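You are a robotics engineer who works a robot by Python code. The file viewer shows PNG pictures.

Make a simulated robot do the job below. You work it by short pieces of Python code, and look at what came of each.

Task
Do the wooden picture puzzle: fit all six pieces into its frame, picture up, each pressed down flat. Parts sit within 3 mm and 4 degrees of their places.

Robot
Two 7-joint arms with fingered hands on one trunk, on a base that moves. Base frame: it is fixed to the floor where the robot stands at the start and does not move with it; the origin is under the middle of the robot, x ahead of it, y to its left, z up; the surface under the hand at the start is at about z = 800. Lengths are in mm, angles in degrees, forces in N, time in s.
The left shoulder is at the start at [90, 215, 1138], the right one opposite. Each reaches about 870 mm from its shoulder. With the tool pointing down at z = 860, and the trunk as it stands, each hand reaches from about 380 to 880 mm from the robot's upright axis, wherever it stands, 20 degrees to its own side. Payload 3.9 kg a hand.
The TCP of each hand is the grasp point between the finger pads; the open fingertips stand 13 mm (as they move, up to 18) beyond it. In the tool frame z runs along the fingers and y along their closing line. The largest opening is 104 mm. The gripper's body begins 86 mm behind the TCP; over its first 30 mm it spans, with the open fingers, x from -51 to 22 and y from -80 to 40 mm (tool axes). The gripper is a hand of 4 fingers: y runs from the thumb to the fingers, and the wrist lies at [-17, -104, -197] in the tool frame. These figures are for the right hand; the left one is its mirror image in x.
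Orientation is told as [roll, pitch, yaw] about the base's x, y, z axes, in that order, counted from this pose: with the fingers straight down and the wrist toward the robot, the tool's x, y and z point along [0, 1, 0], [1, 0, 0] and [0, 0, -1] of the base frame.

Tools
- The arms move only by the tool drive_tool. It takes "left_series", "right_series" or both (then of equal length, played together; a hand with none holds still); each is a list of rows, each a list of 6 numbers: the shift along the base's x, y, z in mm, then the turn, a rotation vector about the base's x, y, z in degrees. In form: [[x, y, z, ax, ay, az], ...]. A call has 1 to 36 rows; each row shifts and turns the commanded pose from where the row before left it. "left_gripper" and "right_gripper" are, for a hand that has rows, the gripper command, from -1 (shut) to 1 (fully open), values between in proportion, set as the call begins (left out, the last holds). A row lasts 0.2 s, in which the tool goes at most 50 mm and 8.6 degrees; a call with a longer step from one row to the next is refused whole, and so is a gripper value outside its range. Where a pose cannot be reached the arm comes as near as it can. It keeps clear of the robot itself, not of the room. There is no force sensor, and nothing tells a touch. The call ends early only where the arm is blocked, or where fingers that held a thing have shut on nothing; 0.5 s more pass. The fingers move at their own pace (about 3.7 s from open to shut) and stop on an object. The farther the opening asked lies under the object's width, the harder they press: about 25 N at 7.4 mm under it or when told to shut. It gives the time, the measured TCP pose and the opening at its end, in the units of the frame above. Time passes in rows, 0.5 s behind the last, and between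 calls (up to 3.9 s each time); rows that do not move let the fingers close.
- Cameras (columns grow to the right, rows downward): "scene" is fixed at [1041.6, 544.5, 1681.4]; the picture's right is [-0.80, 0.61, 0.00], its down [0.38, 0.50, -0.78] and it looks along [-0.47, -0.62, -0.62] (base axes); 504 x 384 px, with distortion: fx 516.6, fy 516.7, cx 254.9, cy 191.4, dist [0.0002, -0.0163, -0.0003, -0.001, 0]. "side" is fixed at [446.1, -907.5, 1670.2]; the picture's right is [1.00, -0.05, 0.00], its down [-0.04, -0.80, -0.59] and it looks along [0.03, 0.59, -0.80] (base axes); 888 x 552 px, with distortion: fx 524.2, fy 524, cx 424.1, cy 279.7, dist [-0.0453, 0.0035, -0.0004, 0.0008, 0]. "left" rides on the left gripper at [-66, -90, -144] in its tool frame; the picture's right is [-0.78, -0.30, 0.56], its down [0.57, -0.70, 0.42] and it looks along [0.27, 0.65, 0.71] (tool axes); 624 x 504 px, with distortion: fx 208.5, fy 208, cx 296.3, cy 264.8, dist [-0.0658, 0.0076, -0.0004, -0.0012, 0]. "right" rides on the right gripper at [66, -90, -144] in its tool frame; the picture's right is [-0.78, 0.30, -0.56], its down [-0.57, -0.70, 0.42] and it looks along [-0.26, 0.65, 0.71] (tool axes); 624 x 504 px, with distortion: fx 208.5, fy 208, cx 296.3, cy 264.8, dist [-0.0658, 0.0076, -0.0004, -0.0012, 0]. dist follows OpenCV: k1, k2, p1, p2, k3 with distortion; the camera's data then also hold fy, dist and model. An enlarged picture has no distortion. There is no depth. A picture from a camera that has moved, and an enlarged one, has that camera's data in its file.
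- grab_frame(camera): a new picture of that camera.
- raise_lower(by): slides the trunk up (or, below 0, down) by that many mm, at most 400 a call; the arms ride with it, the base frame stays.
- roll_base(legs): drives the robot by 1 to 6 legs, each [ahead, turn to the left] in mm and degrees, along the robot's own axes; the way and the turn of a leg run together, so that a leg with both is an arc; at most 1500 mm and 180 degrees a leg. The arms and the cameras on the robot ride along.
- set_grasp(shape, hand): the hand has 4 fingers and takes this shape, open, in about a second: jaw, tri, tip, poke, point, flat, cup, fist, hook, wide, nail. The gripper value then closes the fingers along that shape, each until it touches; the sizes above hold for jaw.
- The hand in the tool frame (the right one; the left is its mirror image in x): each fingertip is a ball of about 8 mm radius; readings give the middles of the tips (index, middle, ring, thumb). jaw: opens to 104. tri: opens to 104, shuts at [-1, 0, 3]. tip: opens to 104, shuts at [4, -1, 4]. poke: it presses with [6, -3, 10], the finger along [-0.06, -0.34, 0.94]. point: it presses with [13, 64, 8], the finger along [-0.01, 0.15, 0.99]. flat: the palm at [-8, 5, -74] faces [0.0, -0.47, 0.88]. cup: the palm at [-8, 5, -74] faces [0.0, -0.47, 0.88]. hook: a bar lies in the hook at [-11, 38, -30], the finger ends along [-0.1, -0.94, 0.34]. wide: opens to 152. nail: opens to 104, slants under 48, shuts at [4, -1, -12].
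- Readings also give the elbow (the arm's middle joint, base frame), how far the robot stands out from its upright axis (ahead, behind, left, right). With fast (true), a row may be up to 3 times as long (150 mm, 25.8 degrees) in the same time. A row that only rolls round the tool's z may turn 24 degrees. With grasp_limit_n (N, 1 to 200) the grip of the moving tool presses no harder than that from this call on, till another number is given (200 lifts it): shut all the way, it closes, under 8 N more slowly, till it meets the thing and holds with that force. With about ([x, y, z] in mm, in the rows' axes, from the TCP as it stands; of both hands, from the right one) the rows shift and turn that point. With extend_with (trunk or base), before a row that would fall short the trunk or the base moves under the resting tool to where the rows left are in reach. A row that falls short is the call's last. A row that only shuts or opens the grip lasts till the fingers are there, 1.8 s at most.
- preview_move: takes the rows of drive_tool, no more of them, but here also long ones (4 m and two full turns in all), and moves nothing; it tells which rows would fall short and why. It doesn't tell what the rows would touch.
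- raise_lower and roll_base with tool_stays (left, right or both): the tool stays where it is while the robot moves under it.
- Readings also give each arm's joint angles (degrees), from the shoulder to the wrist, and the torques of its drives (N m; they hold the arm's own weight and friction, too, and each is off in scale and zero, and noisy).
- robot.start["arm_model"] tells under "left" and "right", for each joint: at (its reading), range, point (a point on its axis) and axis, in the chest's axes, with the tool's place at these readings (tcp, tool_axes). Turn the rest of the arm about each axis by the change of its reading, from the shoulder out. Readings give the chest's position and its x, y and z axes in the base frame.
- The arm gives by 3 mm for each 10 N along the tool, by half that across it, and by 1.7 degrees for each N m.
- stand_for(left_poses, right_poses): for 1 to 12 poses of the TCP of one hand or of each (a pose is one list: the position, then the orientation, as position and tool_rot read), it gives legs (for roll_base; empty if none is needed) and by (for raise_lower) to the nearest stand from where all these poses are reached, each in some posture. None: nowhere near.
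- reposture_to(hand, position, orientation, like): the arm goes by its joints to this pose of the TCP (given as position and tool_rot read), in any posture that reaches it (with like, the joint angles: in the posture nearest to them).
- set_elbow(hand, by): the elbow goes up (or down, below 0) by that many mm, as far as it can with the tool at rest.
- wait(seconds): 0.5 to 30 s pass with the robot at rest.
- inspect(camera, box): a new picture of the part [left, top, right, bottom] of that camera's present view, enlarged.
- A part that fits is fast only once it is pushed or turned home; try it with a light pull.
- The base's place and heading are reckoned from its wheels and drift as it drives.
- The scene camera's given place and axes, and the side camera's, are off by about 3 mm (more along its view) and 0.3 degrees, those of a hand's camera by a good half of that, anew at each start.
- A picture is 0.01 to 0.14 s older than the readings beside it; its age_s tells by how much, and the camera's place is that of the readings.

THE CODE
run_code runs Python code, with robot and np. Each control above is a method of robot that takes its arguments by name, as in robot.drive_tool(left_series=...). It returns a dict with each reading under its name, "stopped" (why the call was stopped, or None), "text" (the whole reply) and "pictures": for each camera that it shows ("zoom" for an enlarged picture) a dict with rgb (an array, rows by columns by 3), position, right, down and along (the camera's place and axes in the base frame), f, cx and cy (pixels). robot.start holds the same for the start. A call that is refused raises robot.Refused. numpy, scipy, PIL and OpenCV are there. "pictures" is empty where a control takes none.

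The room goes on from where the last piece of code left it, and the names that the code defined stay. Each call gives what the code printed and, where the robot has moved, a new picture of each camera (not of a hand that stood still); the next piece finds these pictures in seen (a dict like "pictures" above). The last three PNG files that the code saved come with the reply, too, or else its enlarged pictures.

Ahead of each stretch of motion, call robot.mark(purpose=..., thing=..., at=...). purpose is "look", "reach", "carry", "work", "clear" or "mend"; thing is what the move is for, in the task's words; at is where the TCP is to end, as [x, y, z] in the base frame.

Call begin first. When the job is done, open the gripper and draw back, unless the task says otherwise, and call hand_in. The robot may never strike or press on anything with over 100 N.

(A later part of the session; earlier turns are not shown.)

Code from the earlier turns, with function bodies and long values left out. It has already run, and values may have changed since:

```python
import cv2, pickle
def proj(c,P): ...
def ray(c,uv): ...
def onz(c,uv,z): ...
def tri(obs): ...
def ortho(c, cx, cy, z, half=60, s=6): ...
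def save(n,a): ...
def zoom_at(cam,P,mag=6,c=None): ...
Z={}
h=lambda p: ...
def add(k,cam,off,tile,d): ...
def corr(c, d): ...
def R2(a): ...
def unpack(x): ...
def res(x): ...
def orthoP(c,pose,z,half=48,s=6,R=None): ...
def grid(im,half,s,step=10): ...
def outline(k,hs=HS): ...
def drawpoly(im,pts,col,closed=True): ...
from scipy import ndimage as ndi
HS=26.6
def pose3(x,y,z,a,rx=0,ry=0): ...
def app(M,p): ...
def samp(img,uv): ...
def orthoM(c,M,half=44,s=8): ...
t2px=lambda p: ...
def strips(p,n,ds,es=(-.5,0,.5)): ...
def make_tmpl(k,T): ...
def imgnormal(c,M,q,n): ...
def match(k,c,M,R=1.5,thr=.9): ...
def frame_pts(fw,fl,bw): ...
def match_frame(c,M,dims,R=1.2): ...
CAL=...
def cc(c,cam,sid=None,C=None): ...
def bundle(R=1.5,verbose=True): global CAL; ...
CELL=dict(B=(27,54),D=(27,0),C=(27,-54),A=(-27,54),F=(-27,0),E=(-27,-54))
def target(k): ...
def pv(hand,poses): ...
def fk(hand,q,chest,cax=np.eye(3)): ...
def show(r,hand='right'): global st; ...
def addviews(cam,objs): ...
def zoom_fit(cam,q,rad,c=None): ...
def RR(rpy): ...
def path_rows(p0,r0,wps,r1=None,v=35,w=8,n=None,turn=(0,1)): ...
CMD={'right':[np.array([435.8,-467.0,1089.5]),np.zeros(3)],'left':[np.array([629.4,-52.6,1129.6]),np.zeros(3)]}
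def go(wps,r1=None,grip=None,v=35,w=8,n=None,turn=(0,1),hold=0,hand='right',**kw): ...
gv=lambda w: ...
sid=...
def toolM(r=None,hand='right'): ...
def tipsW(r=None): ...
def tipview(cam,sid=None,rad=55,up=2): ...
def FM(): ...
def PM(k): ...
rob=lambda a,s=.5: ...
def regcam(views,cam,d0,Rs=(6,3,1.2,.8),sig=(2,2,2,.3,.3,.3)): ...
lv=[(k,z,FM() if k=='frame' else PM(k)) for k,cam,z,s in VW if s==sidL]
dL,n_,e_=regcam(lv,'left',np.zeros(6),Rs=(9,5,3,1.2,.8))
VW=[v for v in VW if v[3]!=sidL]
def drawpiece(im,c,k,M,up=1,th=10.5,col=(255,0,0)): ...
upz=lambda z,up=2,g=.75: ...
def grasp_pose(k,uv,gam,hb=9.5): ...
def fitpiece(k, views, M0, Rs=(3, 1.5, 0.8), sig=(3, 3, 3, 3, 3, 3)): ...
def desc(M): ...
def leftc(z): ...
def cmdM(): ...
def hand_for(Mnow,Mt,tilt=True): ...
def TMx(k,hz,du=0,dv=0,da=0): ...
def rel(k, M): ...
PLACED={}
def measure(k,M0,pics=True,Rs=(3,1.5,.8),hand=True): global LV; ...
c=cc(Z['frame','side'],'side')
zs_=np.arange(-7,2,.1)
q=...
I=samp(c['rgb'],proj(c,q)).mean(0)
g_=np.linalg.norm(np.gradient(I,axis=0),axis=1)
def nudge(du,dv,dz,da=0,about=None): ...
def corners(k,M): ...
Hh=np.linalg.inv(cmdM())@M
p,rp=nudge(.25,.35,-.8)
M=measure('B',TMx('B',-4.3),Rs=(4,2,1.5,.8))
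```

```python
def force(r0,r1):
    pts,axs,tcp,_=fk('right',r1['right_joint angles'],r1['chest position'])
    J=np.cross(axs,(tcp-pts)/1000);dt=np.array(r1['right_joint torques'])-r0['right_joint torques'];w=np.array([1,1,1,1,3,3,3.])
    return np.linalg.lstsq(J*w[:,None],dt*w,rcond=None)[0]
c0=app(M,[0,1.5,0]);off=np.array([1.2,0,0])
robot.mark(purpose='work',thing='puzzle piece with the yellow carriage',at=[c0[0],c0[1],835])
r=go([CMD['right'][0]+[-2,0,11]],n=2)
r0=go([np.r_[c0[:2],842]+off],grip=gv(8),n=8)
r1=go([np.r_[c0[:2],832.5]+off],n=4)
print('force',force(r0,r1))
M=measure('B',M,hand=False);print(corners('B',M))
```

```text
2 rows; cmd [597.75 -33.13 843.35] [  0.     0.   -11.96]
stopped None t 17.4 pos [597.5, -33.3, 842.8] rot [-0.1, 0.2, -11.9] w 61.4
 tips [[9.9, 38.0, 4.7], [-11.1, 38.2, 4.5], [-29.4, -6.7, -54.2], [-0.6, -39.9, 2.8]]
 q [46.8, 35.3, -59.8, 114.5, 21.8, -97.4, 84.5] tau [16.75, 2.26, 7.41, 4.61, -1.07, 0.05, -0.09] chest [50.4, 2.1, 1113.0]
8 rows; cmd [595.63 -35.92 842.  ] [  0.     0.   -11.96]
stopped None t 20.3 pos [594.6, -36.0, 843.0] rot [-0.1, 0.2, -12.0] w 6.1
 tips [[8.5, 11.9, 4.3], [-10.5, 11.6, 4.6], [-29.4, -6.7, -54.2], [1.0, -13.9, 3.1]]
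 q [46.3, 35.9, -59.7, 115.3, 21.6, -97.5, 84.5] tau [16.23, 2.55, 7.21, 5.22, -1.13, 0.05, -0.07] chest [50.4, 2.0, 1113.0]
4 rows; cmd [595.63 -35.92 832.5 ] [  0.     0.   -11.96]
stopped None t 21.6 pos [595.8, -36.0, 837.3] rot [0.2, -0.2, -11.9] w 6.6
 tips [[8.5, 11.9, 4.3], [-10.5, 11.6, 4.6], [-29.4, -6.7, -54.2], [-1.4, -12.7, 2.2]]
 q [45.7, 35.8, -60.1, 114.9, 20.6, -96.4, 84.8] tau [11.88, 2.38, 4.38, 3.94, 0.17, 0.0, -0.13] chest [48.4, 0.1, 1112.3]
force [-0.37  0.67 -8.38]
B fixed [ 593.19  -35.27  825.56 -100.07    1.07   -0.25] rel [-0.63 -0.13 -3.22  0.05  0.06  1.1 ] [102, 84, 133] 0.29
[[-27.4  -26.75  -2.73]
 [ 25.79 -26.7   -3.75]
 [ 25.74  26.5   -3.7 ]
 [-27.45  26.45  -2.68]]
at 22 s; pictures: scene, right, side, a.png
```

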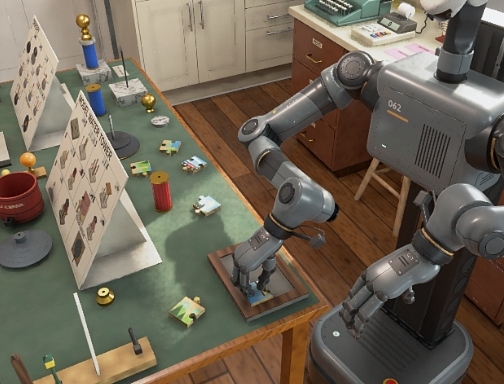

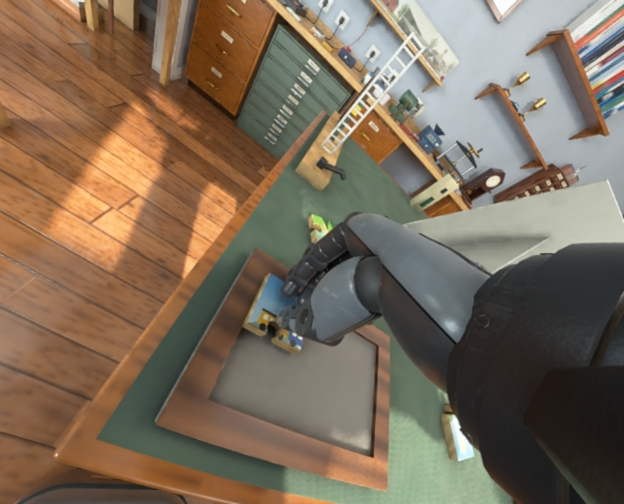

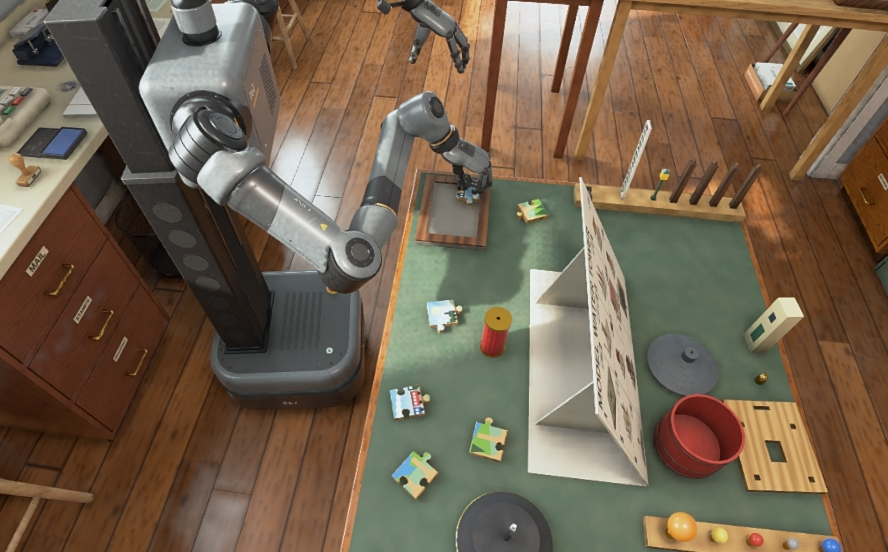

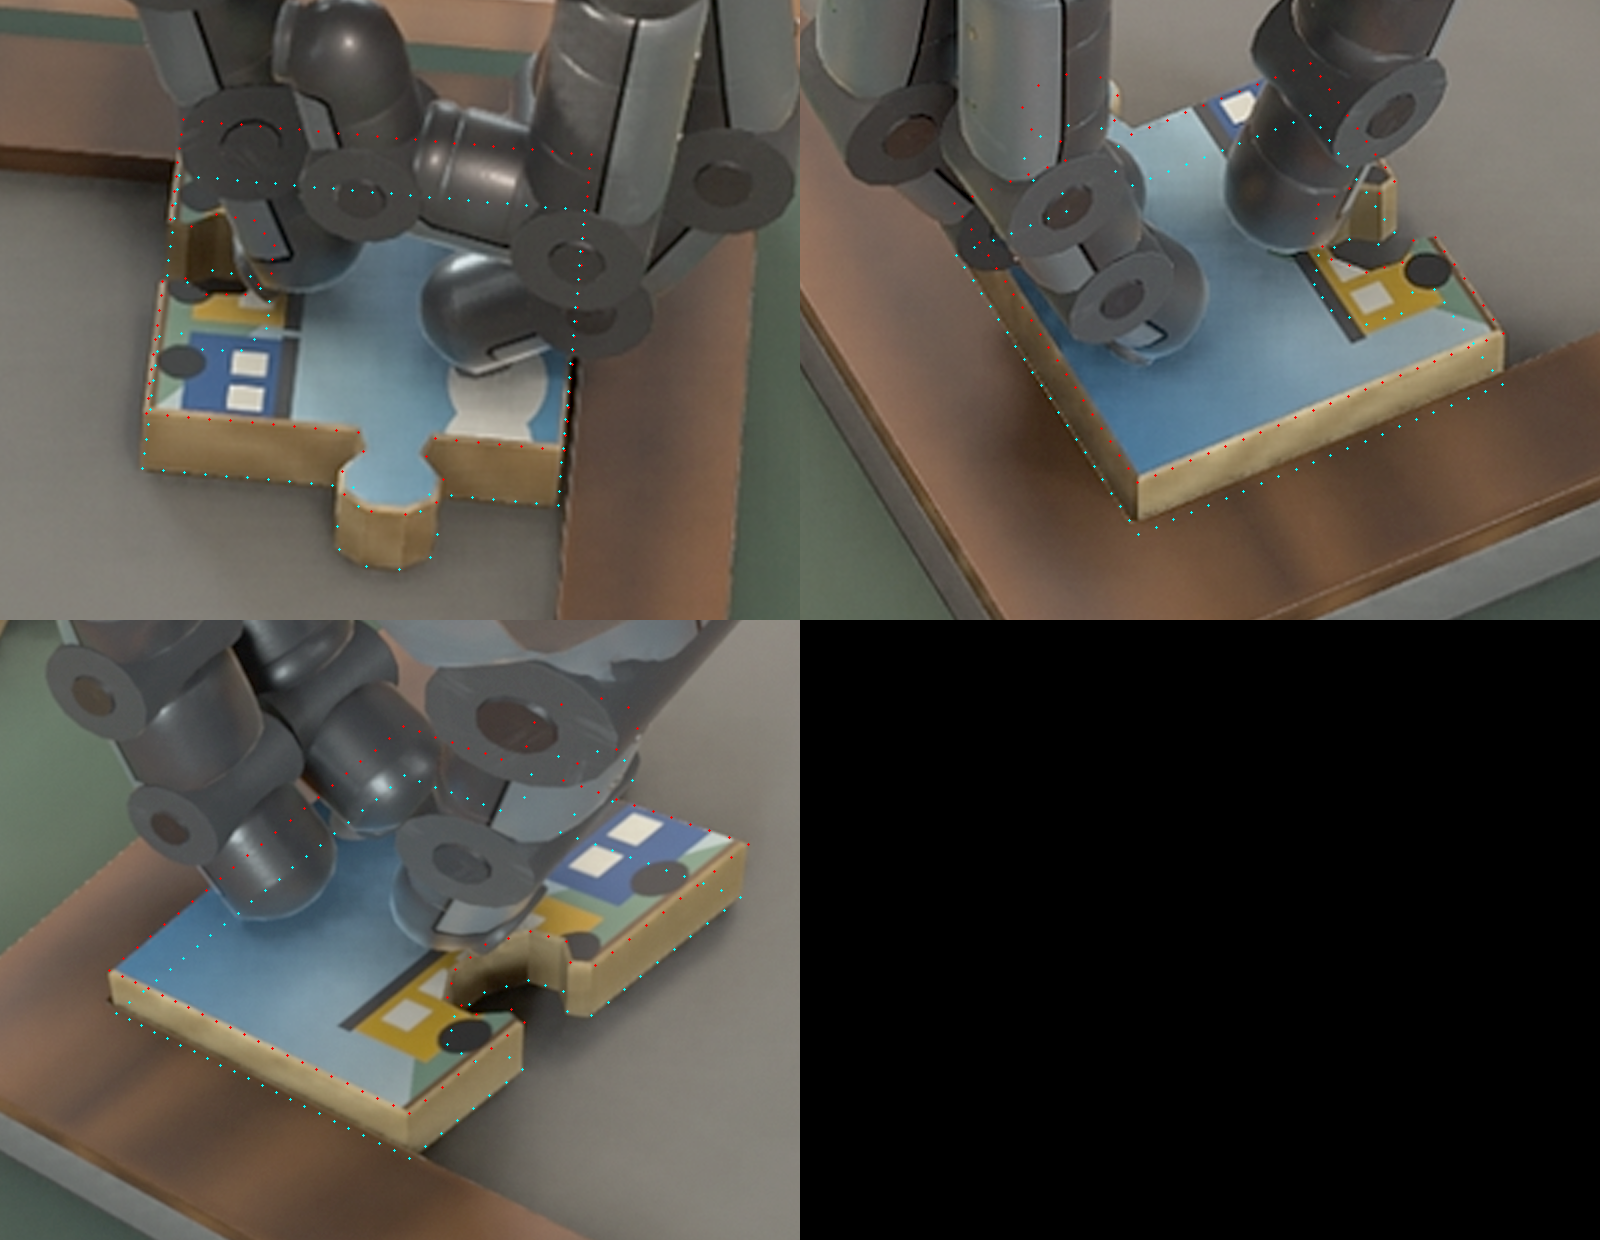

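```python
Mb,n_,e_=fitpiece('B',list(LV.values()),TMx('B',-3.3,-.2,-.3),(1.5,.8),sig=(3,3,3,.01,.01,1));print(rel('B',Mb),n_,e_)
zs_=np.arange(-18,3,.05)
def wall(c,ax,s,outer,rng=(-.8,.8)):
    hw=CAL['dims'][:2]+(CAL['dims'][2] if outer else 0);q=[]
    for t in np.linspace(*rng,40):
        p=np.zeros((len(zs_),3));p[:,ax]=s*hw[ax];p[:,1-ax]=t*hw[1-ax];p[:,2]=zs_;q.append(app(FM(),p))
    I=np.nanmean(samp(c['rgb'],proj(c,np.array(q))),0);g_=np.linalg.norm(ndi.gaussian_filter1d(I,2,axis=0,order=1),axis=1)
    return [(round(float(zs_[i]),2),round(float(g_[i]),1)) for i in range(1,len(g_)-1) if g_[i]>g_[i-1] and g_[i]>g_[i+1] and g_[i]>1.2]
cs=cc(Z['frame','side'],'side');cn=cc(Z['frame','scene'],'scene');cl=corr(lv[0][1],CAL['D']['left']+dL)
print('side outer',wall(cs,1,-1,1));print('side inner',wall(cs,1,1,0))
print('scene outer',wall(cn,1,1,1));print('scene inner',wall(cn,1,-1,0))
print('left outer',wall(cl,1,1,1));print('left inner',wall(cl,1,-1,0))
save('a.png',upz(cl,2))
```

```text
[-0.95 -0.11 -3.01  0.07 -0.    0.  ] [104, 92, 133] 0.26
side outer [(-16.4, 2.6), (-15.4, 2.9), (-5.2, 2.9), (-4.1, 5.7), (0.2, 4.4)]
side inner [(-4.45, 3.2), (-0.05, 5.2)]
scene outer [(-15.8, 3.0), (-4.3, 3.9), (-0.15, 3.2)]
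scene inner [(-7.65, 1.8), (-4.35, 1.3), (0.0, 4.2)]
left outer [(-16.4, 1.3), (-4.4, 1.4), (0.05, 1.4)]
left inner [(-6.75, 2.4), (0.05, 3.8)]
at 22 s; pictures: a.png
```

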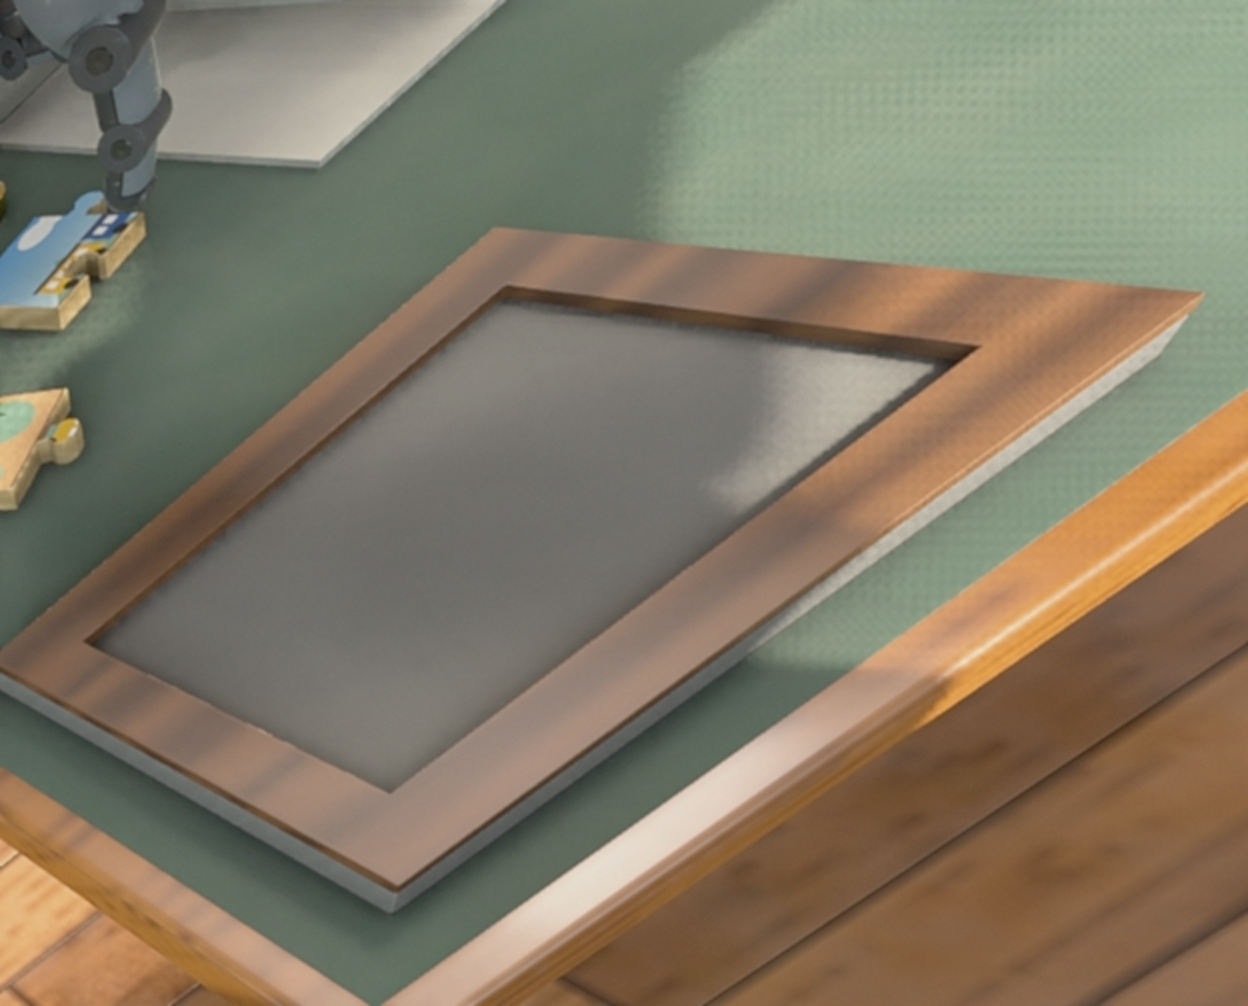

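```python
Mb,n_,e_=fitpiece('B',[LV['side'],LV['scene']],TMx('B',-3.3,-.2,-.3),(1.5,.8),sig=(3,3,3,.1,.1,1));print(rel('B',Mb),n_,e_)
_mf=match_frame if '_mf' not in globals() else _mf
def match_frame(c,M,dims,R=1.2):
    i,uv,ni=_mf(c,M,dims,R);p=frame_pts(*dims)[0][i];ok=np.ones(len(i),bool)
    for k in OCC: ok&=~((i<100)&(abs(p-np.array(CELL[k])).max(1)<34))
    return i[ok],uv[ok],ni[ok]
OCC=['B']
def getviews(q,hand=True,rad=50):
    global dL
    V={}
    for cam in('side','scene'): V[cam]=cc(zoom_fit(cam,q,rad),cam)
    zf=leftc(zoom_fit('left',FM()[:3,3],115))
    dL,n1,e1=regcam([('frame',zf,FM())],'left',dL,Rs=(2.5,1.2,.7),sig=(1,1,1,.1,.1,.1))
    zl=zoom_fit('left',q,rad)
    if zl is not None: V['left']=corr(leftc(zl),CAL['D']['left']+dL)
    s=f'left {dL} {n1} {e1:.2f}'
    if hand:
        c=robot.grab_frame(camera='right')['pictures']['right'];zr=zoom_fit('right',q,rad,c);zf=zoom_fit('right',FM()[:3,3],120,c)
        if zf is not None and zr is not None:
            d,n2,e2=regcam([('frame',zf,FM())],'right',np.zeros(6),Rs=(2.5,1.2,.7),sig=(1,1,1,.15,.15,.15))
            V['right']=corr(zr,CAL['D']['right']+d);s+=f' right {d} {n2} {e2:.2f}'
    print(s);return V
def tiles(V,k,M,name='a.png'):
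    t=[]
    for cam,c in V.items():
        a=np.linspace(0,6.28,12);uv=proj(c,M[:3,3]+50*np.stack([np.cos(a),np.sin(a),0*a-.1],1));m=uv.mean(0);up=float(np.clip(780/np.ptp(uv[:,0]),1.3,3.5));up=round(up*4)/4
        im=drawpiece(upz(c,up),c,k,M,up);t.append(cv2.getRectSubPix(im,(800,620),(float(round(m[0]*up))+.5,float(round(m[1]*up))+.5)))
    if len(t)%2:t.append(t[0]*0)
    save(name,np.vstack([np.hstack(t[i:i+2]) for i in range(0,len(t),2)]))
def measure(k,M0,pics=True,Rs=(5,3,1.5,.8),hand=True):
    global LV
    LV=V=getviews(M0[:3,3],hand)
    M,n_,e_=fitpiece(k,list(V.values()),M0,Rs);print(k,'all  ',desc(M),'rel',rel(k,M),n_,e_)
    M2,n_,e_=fitpiece(k,[V['side'],V['scene']],M,(1.5,.8));print(k,'fixed rel',rel(k,M2),n_,e_)
    if pics: tiles(V,k,M)
    return M
M=measure('B',Mb,pics=False,Rs=(1.5,.8));save('a.png',np.zeros((8,8,3)))
```

```text
[-0.28 -0.26 -3.29  0.28 -0.   -0.01] [108, 87] 0.1
left [ 1.28 -2.35 -2.27 -0.03 -0.1  -0.17] [115] 0.15 right [ 1.16  1.11  0.47  0.05  0.02 -0.03] [135] 0.19
B all   [592.95 -35.66 825.45 -99.9   -0.05   0.02] rel [-0.21 -0.3  -3.33  0.23 -0.01 -0.05] [110, 87, 136, 112] 0.18
B fixed rel [-0.28 -0.27 -3.38  0.35 -0.26 -0.16] [111, 90] 0.1
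at 22 s; pictures: a.png
```

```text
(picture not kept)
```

```python
cl0=cc(Z['frame','left'],'left','left0')
print('felt corner',tri([(cs,(247,49)),(cl0,(144,446)),(cn,h((1003,609)))]))
zz=np.arange(-16,3,.05)
def prof(c,M,a,b):
    q=np.array([app(M,np.c_[np.tile(np.array(a)+(np.array(b)-np.array(a))*t,(len(zz),1)),zz]) for t in np.linspace(0,1,120)])
    return samp(c['rgb'],proj(c,q)).transpose(1,0,2)[::-1]
ims=[prof(cc(Z['B','side'],'side'),PM('B'),(HS,-24),(HS,-6)),prof(cc(Z['A','side'],'side'),PM('A'),(-HS,-20),(-HS,20)),prof(LV['side'],M,(HS,-24),(HS,-6)),
     prof(corr(lv[1][1],CAL['D']['left']+np.array([0.72,-2.42,-1.87,-0.02,-0.12,-0.14])),PM('A'),(HS,5),(HS,24)),prof(LV['left'],M,(6,-HS),(24,-HS)),
     prof(cc([v[2] for v in VW if v[3]==sid and v[0]=='B'][0],'right',sid),PM('B'),(-24,-HS),(-10,-HS)),prof(LV['right'],M,(-20,-HS),(-10,-HS))]
im=np.nan_to_num(np.hstack(ims));im=255*(im/255)**.6;im=cv2.resize(im,None,fx=2,fy=2)
for z_ in (0,-10.5,-11.5):
    y=int((3-z_)/.05*2);im[y,::8]=(255,0,0)
save('a.png',im)
c=robot.grab_frame(camera='right')['pictures']['right']
zq=zoom_fit('right',app(M,[10,-HS,-10.5]),10,c);save('b.png',upz(zq,2,.6))
zq=zoom_fit('left',app(M,[10,-HS,-10.5]),10);save('c.png',upz(zq,4,.6)[600:1400,700:1800])
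```

```text
felt corner (array([489.28,  56.01, 800.64]), [np.float64(1.3227227315860028), np.float64(0.3629948778795054), np.float64(1.6790459944432339)])
at 22 s; pictures: a.png, b.png, c.png
```

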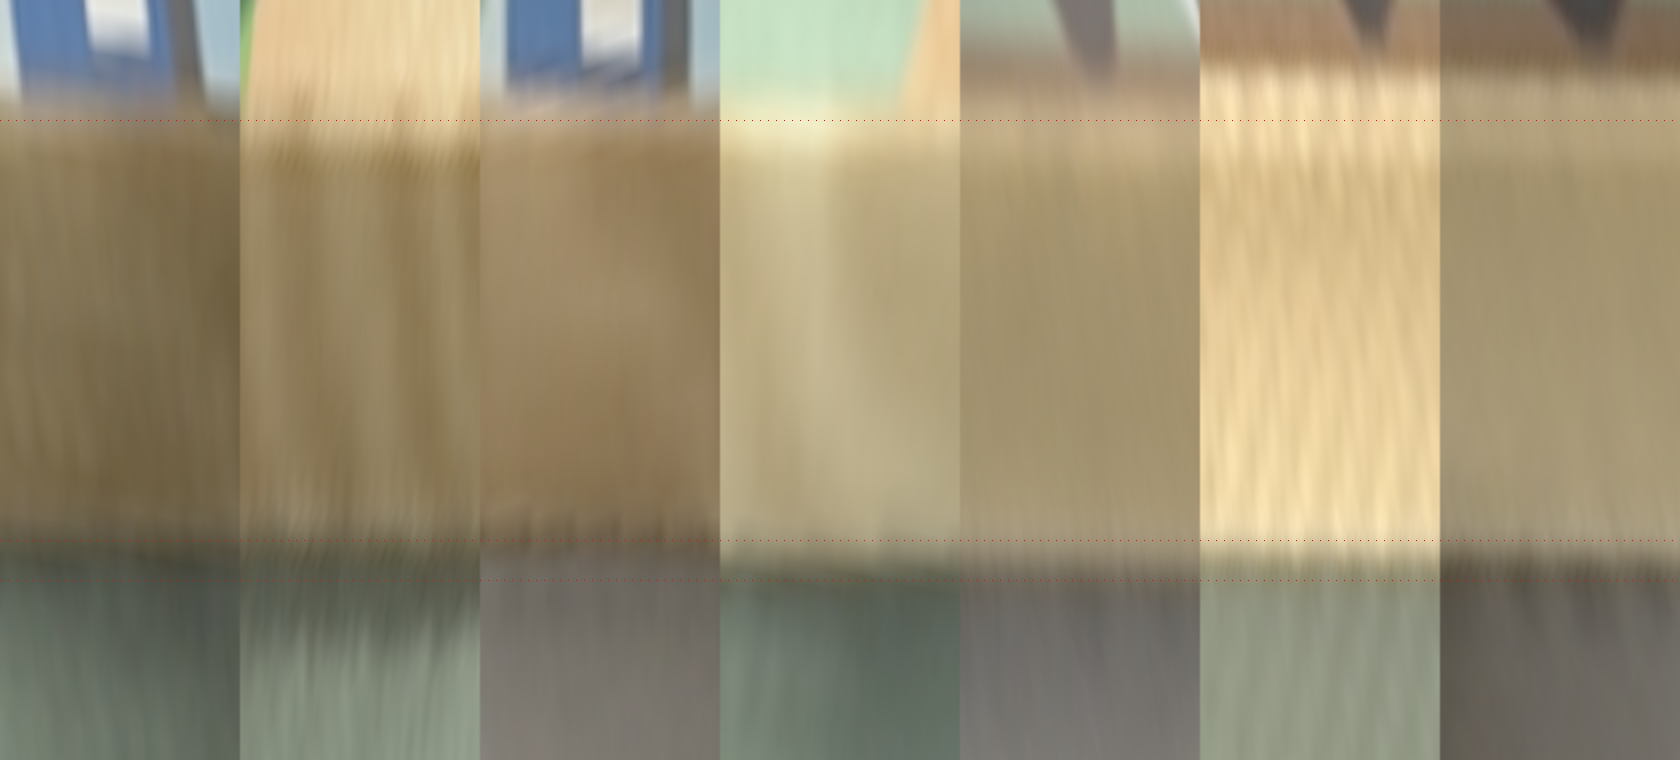

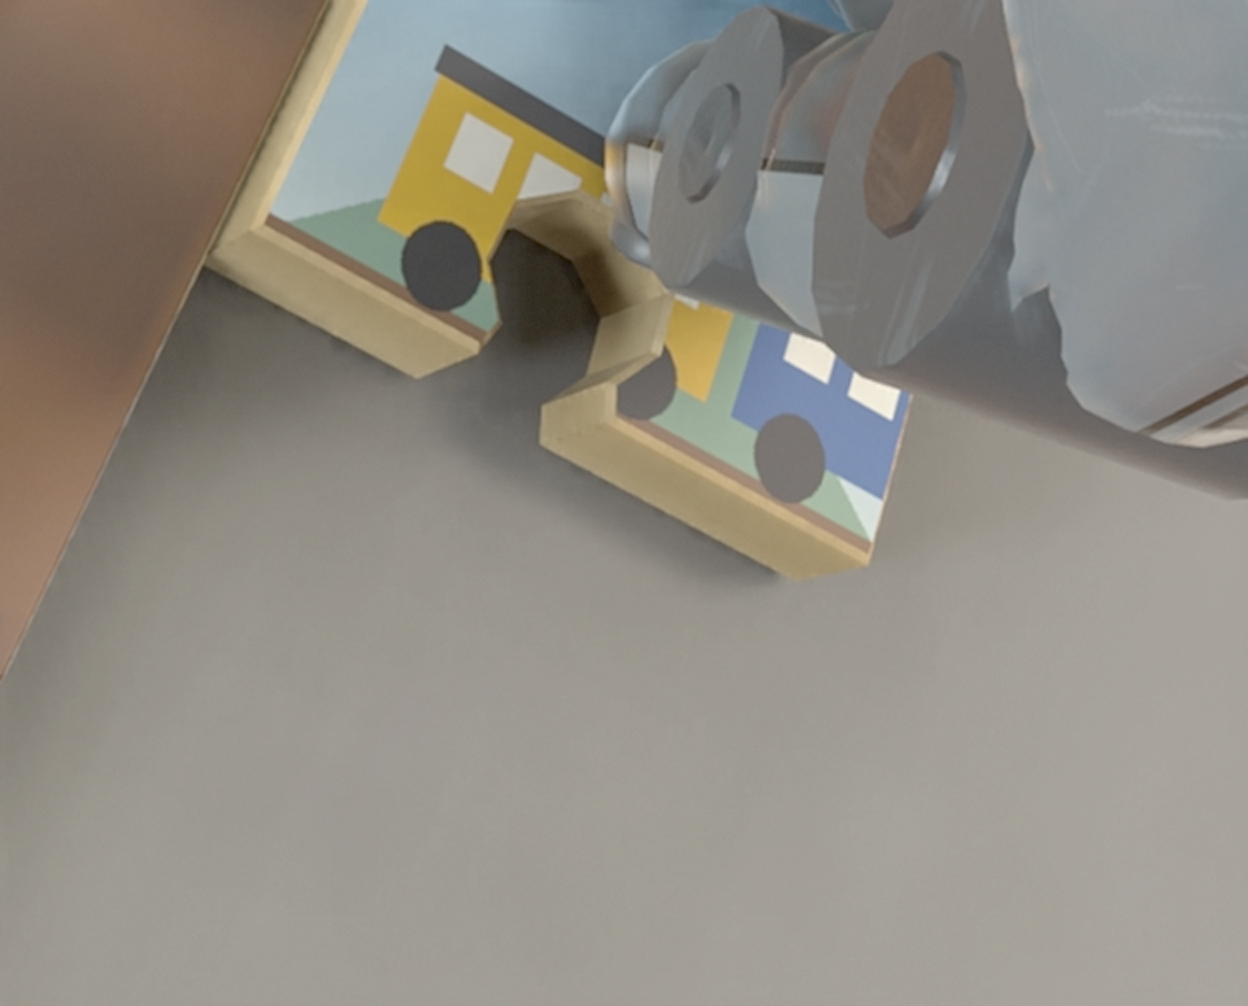

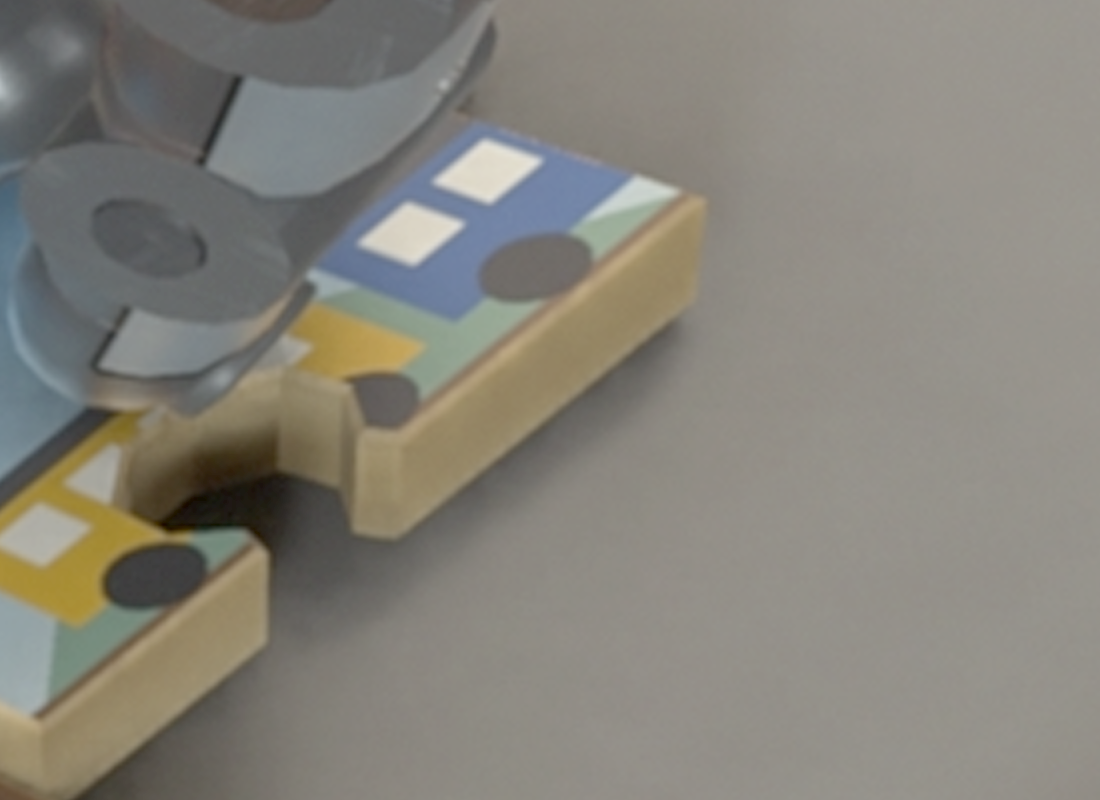

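```python
PLACED['B']=M
NAME=dict(A='puzzle piece with the two trees',F='puzzle piece with the river',E='puzzle piece with the single tree',C='puzzle piece with the sun and engine',D='puzzle piece with the red carriage')
g,psi=grasp_pose('A',(-1.0,8),180);g[2]=815.8;print(g,psi)
robot.mark(purpose='clear',thing='puzzle piece with the yellow carriage',at=(CMD['right'][0]+[0,0,13]).tolist())
r=go([CMD['right'][0]+[0,0,13]],n=1)
robot.mark(purpose='reach',thing=NAME['A'],at=g.tolist())
r=go([[650,-55,858],g+[-6,2,32],g+[0,0,14]],[0,-1,psi],grip=gv(66),v=28,turn=(0,.9))
def look(k,M0=None,pics=True,cams=('side','scene')):
    # piece as seen by the hand camera, in the frame of the present reading
    global LV
    M0=PM(k) if M0 is None else M0;q=M0[:3,3]
    V={cam:cc(zoom_fit(cam,q,52),cam) for cam in cams+('right',)};LV=V
    M,n_,e_=fitpiece(k,[V[c] for c in cams],M0,(4,2,1.2,.8));print(k,'fixed',desc(M),n_,e_)
    M2,n_,e_=fitpiece(k,[V['right']],M,(4,2,1.2,.8),sig=(2,2,1,.3,.3,1));print(k,'hand ',desc(M2),n_,e_)
    print('tips in piece',app(np.linalg.inv(M),tipsW())[[0,1,3]].round(1).tolist())
    if pics: tiles(V,k,M)
    return M
M=look('A')
```

```text
[727.02 -95.72 815.8 ] -74.51890429290341
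1 rows; cmd [595.63 -35.92 845.5 ] [  0.     0.   -11.96]
stopped None t 22.3 pos [595.3, -35.9, 844.8] rot [0.0, 0.1, -12.1] w 8.1
 tips [[8.5, 11.9, 4.3], [-10.5, 11.6, 4.6], [-29.4, -6.7, -54.2], [1.1, -13.0, 3.3]]
 q [46.1, 35.8, -59.2, 115.6, 21.5, -97.8, 84.3] tau [16.15, 2.71, 7.2, 4.95, -1.09, 0.17, -0.04] chest [50.0, 0.6, 1113.3]
11 rows; cmd [727.02 -95.72 829.8 ] [  0.    -1.   -74.52]
stopped None t 24.7 pos [726.6, -96.4, 829.6] rot [-0.3, -1.2, -74.5] w 65.5
 tips [[11.0, 41.2, 3.7], [-10.8, 40.5, 3.9], [-29.4, -6.7, -54.2], [-0.2, -41.5, 2.6]]
 q [63.6, 11.9, -53.4, 57.0, 23.8, -110.7, 117.3] tau [20.83, 3.35, 4.66, 5.44, -1.23, -0.31, -0.04] chest [50.3, 0.6, 1113.2]
A fixed [734.34 -92.6  813.68 105.48  -0.08   0.09] [81, 149] 0.1
A hand  [734.22 -92.33 813.81 105.54  -0.11   0.03] [154] 0.11
tips in piece [[-42.9, -2.5, 13.0], [-42.2, 19.3, 12.8], [39.8, 8.7, 12.5]]
at 25 s; pictures: scene, right, side, a.png
```

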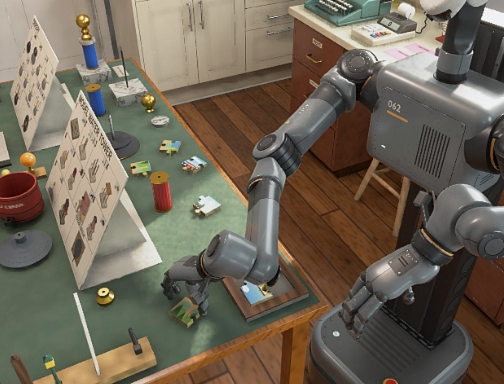

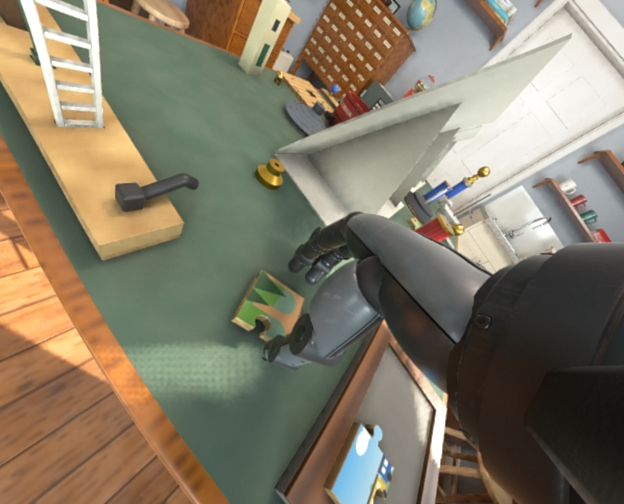

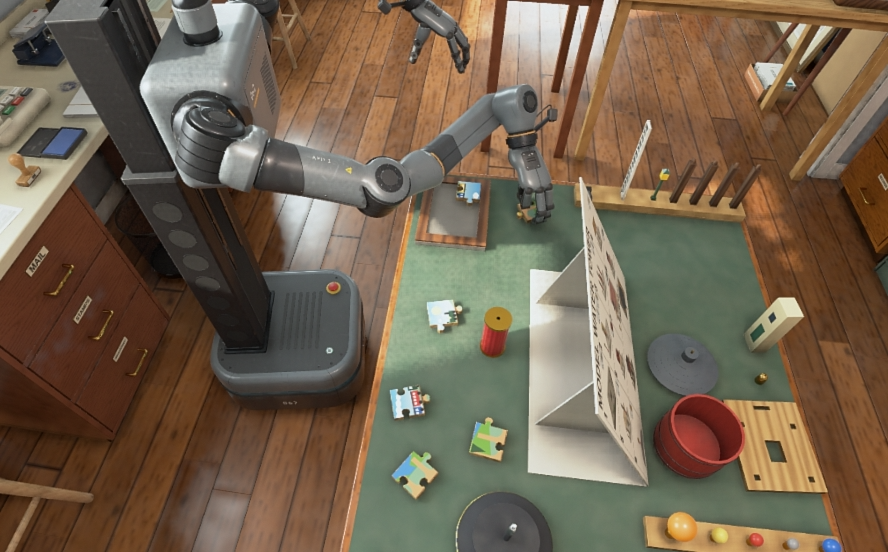

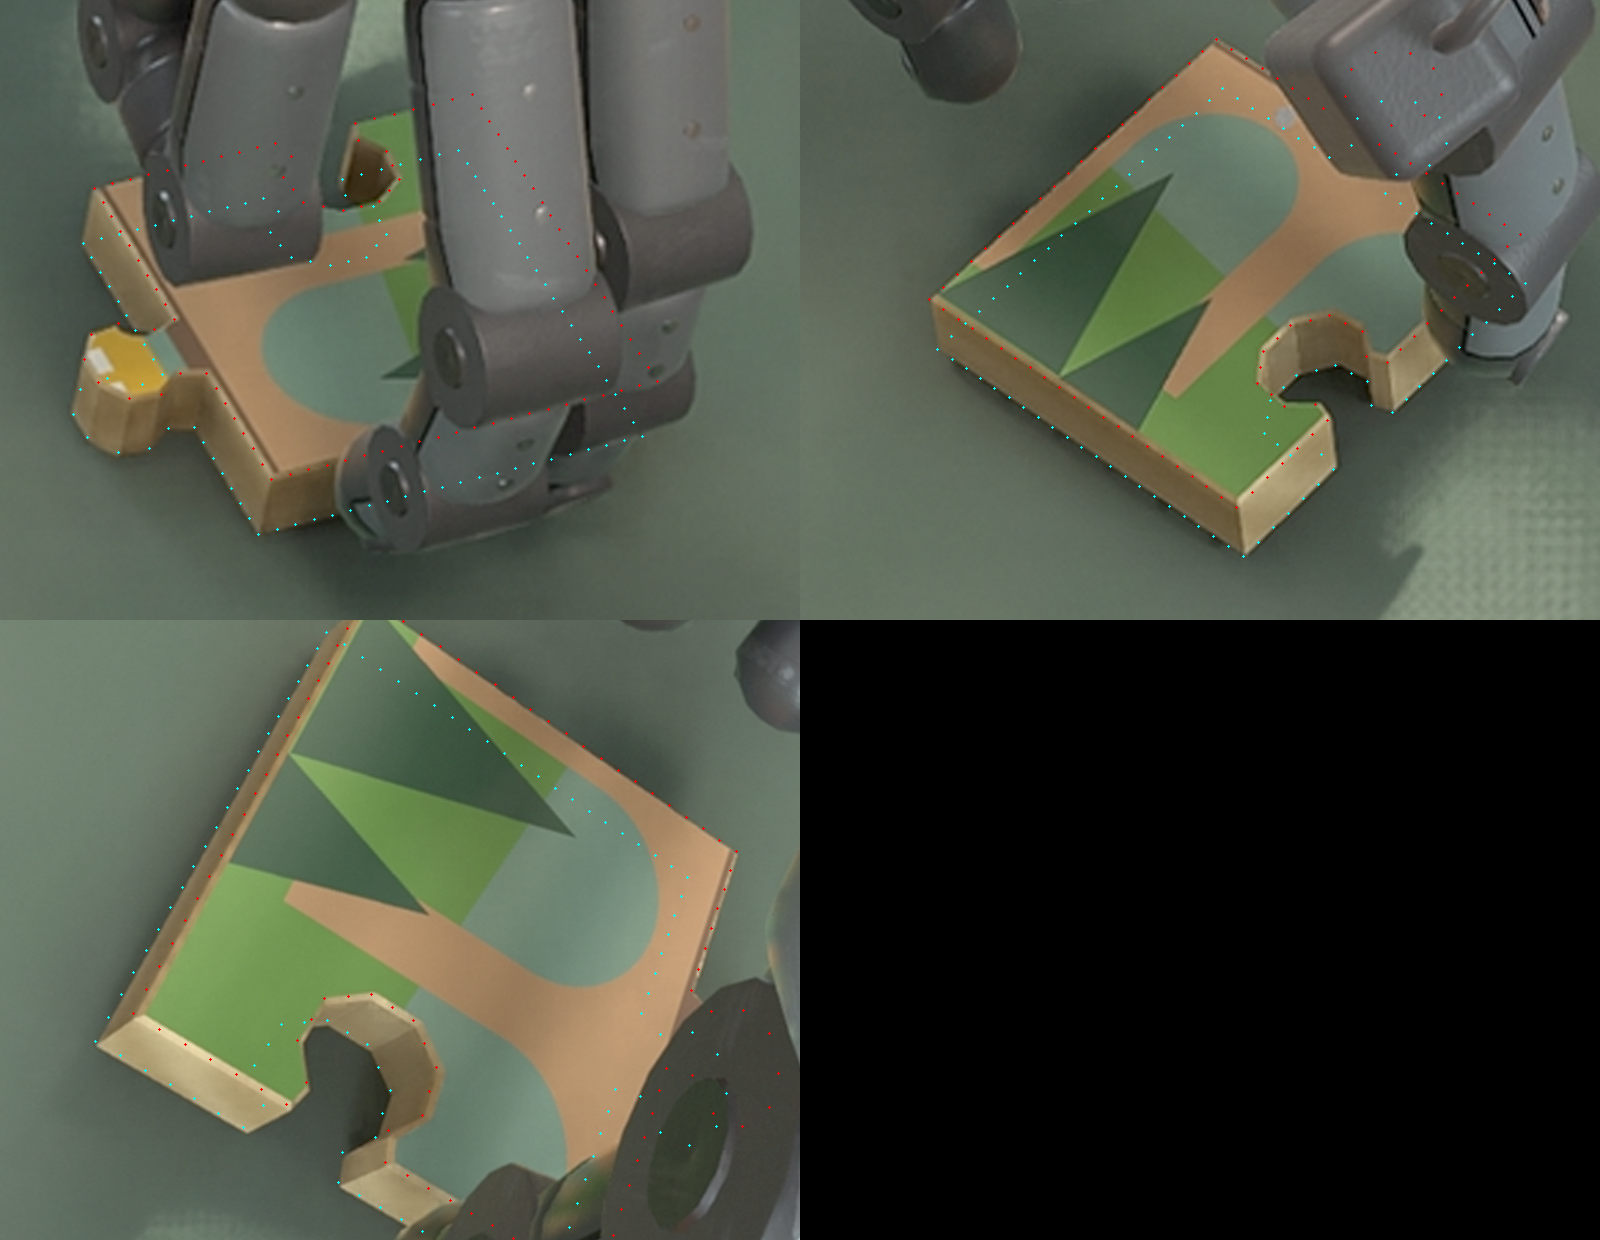

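```python
g[2]=814.9
r=go([g],v=9)
r=go([g],grip=-1,n=1,hold=1,grasp_limit_n=5)
M=look('A',M)
```

```text
2 rows; cmd [727.02 -95.72 814.9 ] [  0.    -1.   -74.52]
stopped None t 25.6 pos [726.9, -96.4, 814.8] rot [-0.3, -1.2, -74.4] w 65.5
 tips [[11.0, 41.2, 3.7], [-10.8, 40.5, 3.9], [-29.4, -6.7, -54.2], [-0.2, -41.5, 2.6]]
 q [62.9, 11.2, -54.0, 55.5, 23.4, -109.0, 117.6] tau [20.32, 2.79, 4.32, 5.0, -1.17, -0.46, 0.02] chest [50.3, 0.7, 1113.2]
2 rows; cmd [727.02 -95.72 814.9 ] [  0.    -1.   -74.52]
stopped None t 27.2 pos [725.6, -97.3, 814.3] rot [-0.3, -1.2, -74.4] w 48.9
 tips [[10.4, 30.4, 4.0], [-11.1, 31.8, 3.8], [-30.1, -7.6, -60.3], [0.3, -33.6, 3.5]]
 q [62.6, 11.3, -54.0, 55.9, 23.3, -109.2, 117.7] tau [20.88, 3.36, 4.82, 5.06, -1.18, -0.41, 0.02] chest [50.3, 0.7, 1113.2]
A fixed [733.84 -93.68 813.7  105.89  -0.08   0.07] [53, 138] 0.1
A hand  [733.59 -93.38 812.86 105.81   0.02   0.  ] [152] 0.12
tips in piece [[-31.7, -1.3, -2.9], [-33.0, 20.2, -2.5], [32.3, 8.5, -3.6]]
at 27 s; pictures: scene, right, side, a.png
```

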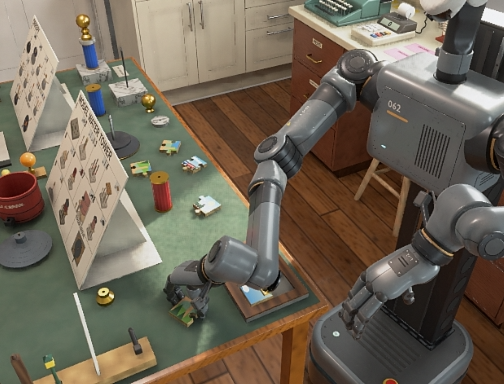

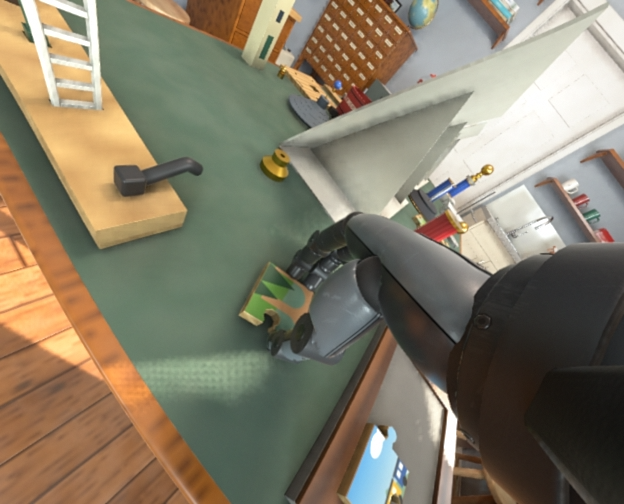

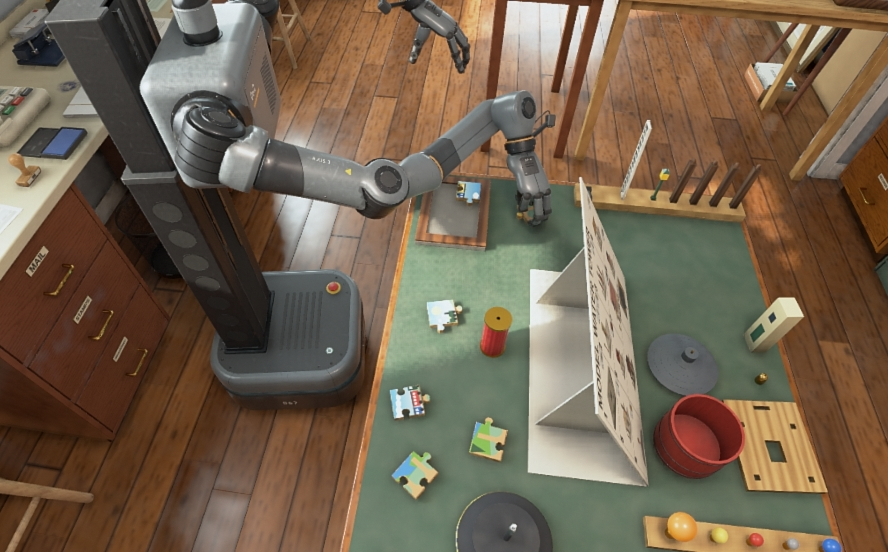

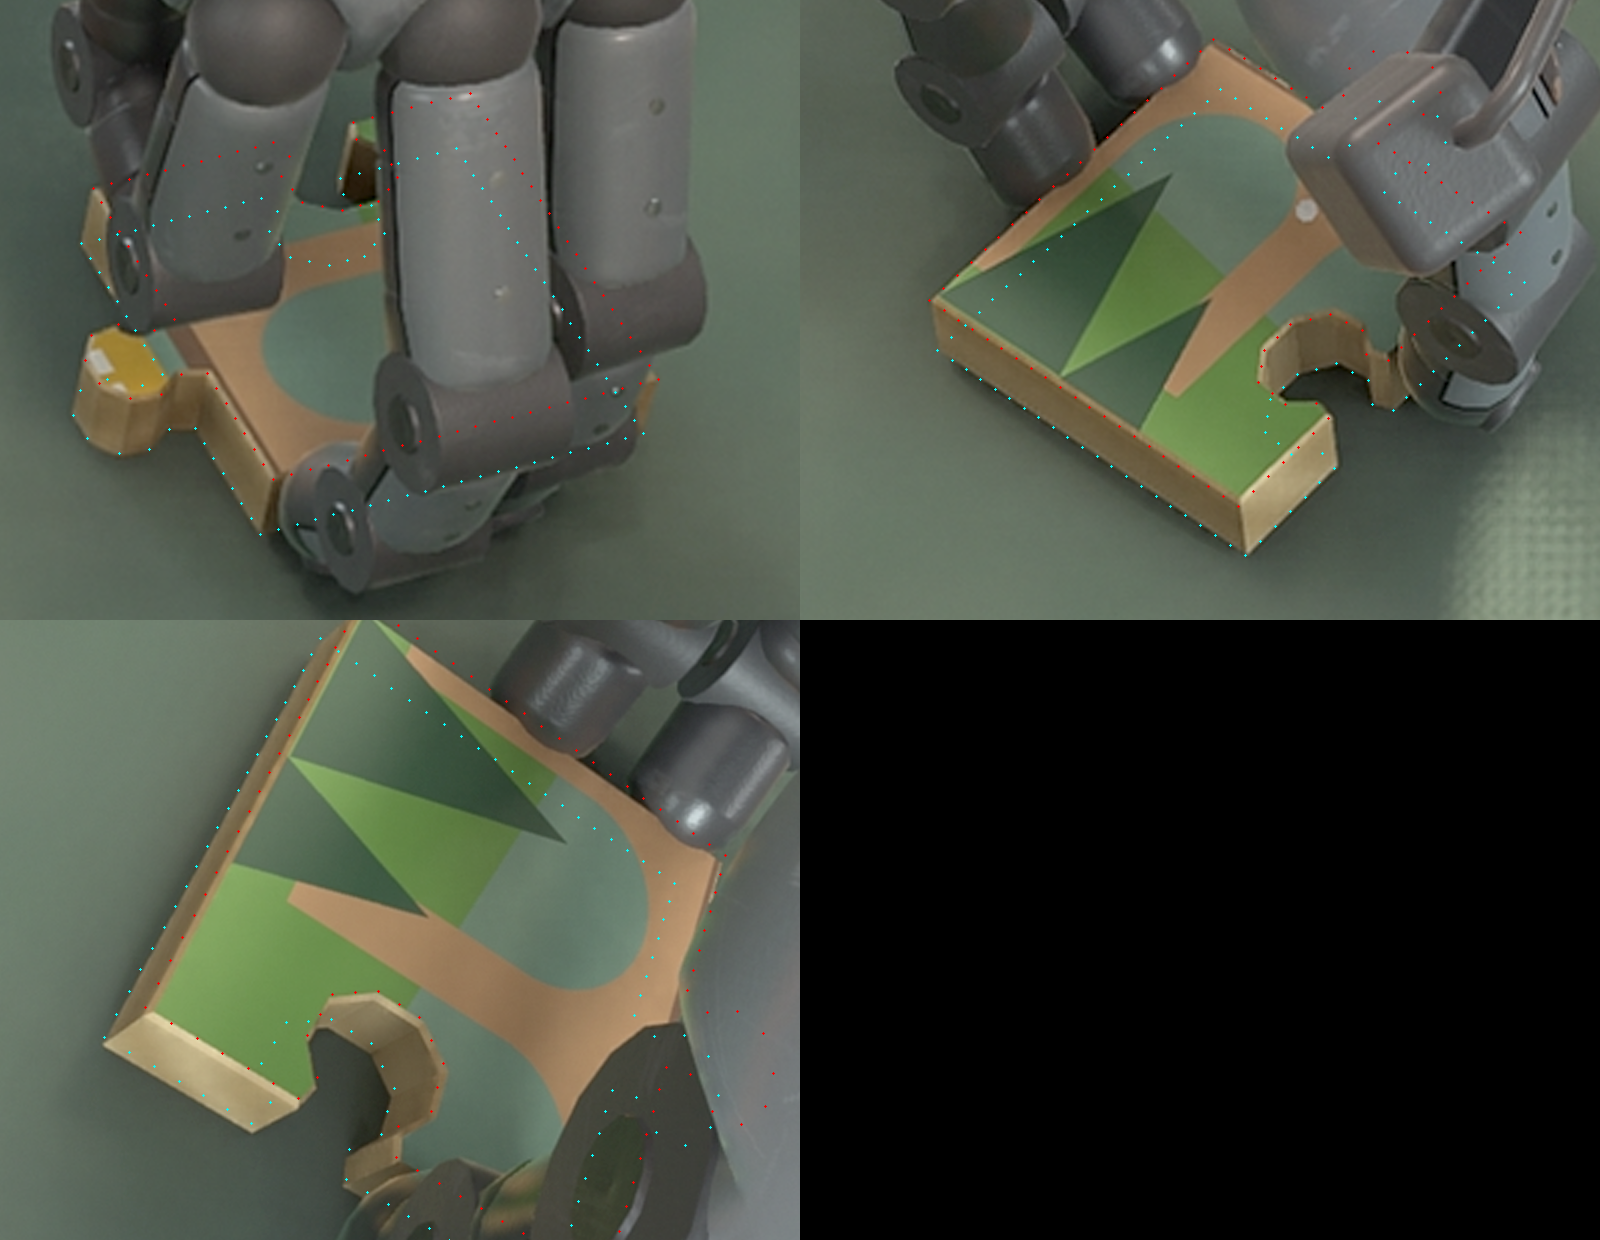

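```python
def ok(wps,r1,**kw):
    t=robot.preview_move(right_series=path_rows(*CMD['right'],wps,r1,**kw))['text'].split('\n')[0]
    if 'every row' not in t: raise Exception(t)
Hh=np.linalg.inv(cmdM())@M
p,rp=hand_for(M,TMx('A',13),tilt=False);print(p,rp)
p0=CMD['right'][0];wps=[p0+[-1,0,14],p0+[-40,10,36],p+[25,-8,14],p];ok(wps,rp,v=28,w=8.4,turn=(.12,.92))
robot.mark(purpose='carry',thing=NAME['A'],at=(p-[0,0,13]).tolist())
r=go(wps,rp,v=28,w=8.4,turn=(.12,.92))
OCC=['B','A'];M=measure('A',cmdM()@Hh);print(corners('A',M))
```

```text
[547.07 -27.59 842.98] [ 0.   -1.   79.47]
27 rows; cmd [547.07 -27.59 842.98] [ 0.   -1.   79.47]
stopped None t 32.8 pos [548.0, -28.1, 843.2] rot [-0.1, -1.2, 79.6] w 49.1
 tips [[10.4, 30.4, 4.0], [-11.1, 31.8, 3.8], [-30.3, -5.1, -61.9], [-0.4, -35.5, 3.3]]
 q [49.0, 55.4, -54.1, 118.5, 81.0, -57.4, -14.9] tau [15.83, 4.3, 8.46, 3.43, -0.51, 0.69, 0.04] chest [50.0, -0.2, 1114.9]
left [ 3.77 -4.07 -0.98 -0.04 -0.23 -0.09] [89] 0.31 right [ 0.73  0.92  0.61 -0.09  0.12  0.02] [68] 0.23
A all   [539.03 -27.59 843.44 -99.96  -1.03   0.94] rel [ 1.33 -0.8  14.65  0.17 -0.74 -1.18] [22, 16, 71, 148] 0.36
A fixed rel [ 2.12 -0.77 12.41 -0.47  0.06  0.3 ] [39, 50] 0.17
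[[-24.98 -27.61  14.46]
 [ 28.21 -27.45  15.55]
 [ 28.07  25.74  14.86]
 [-25.12  25.59  13.76]]
at 33 s; pictures: scene, right, side, a.png
```

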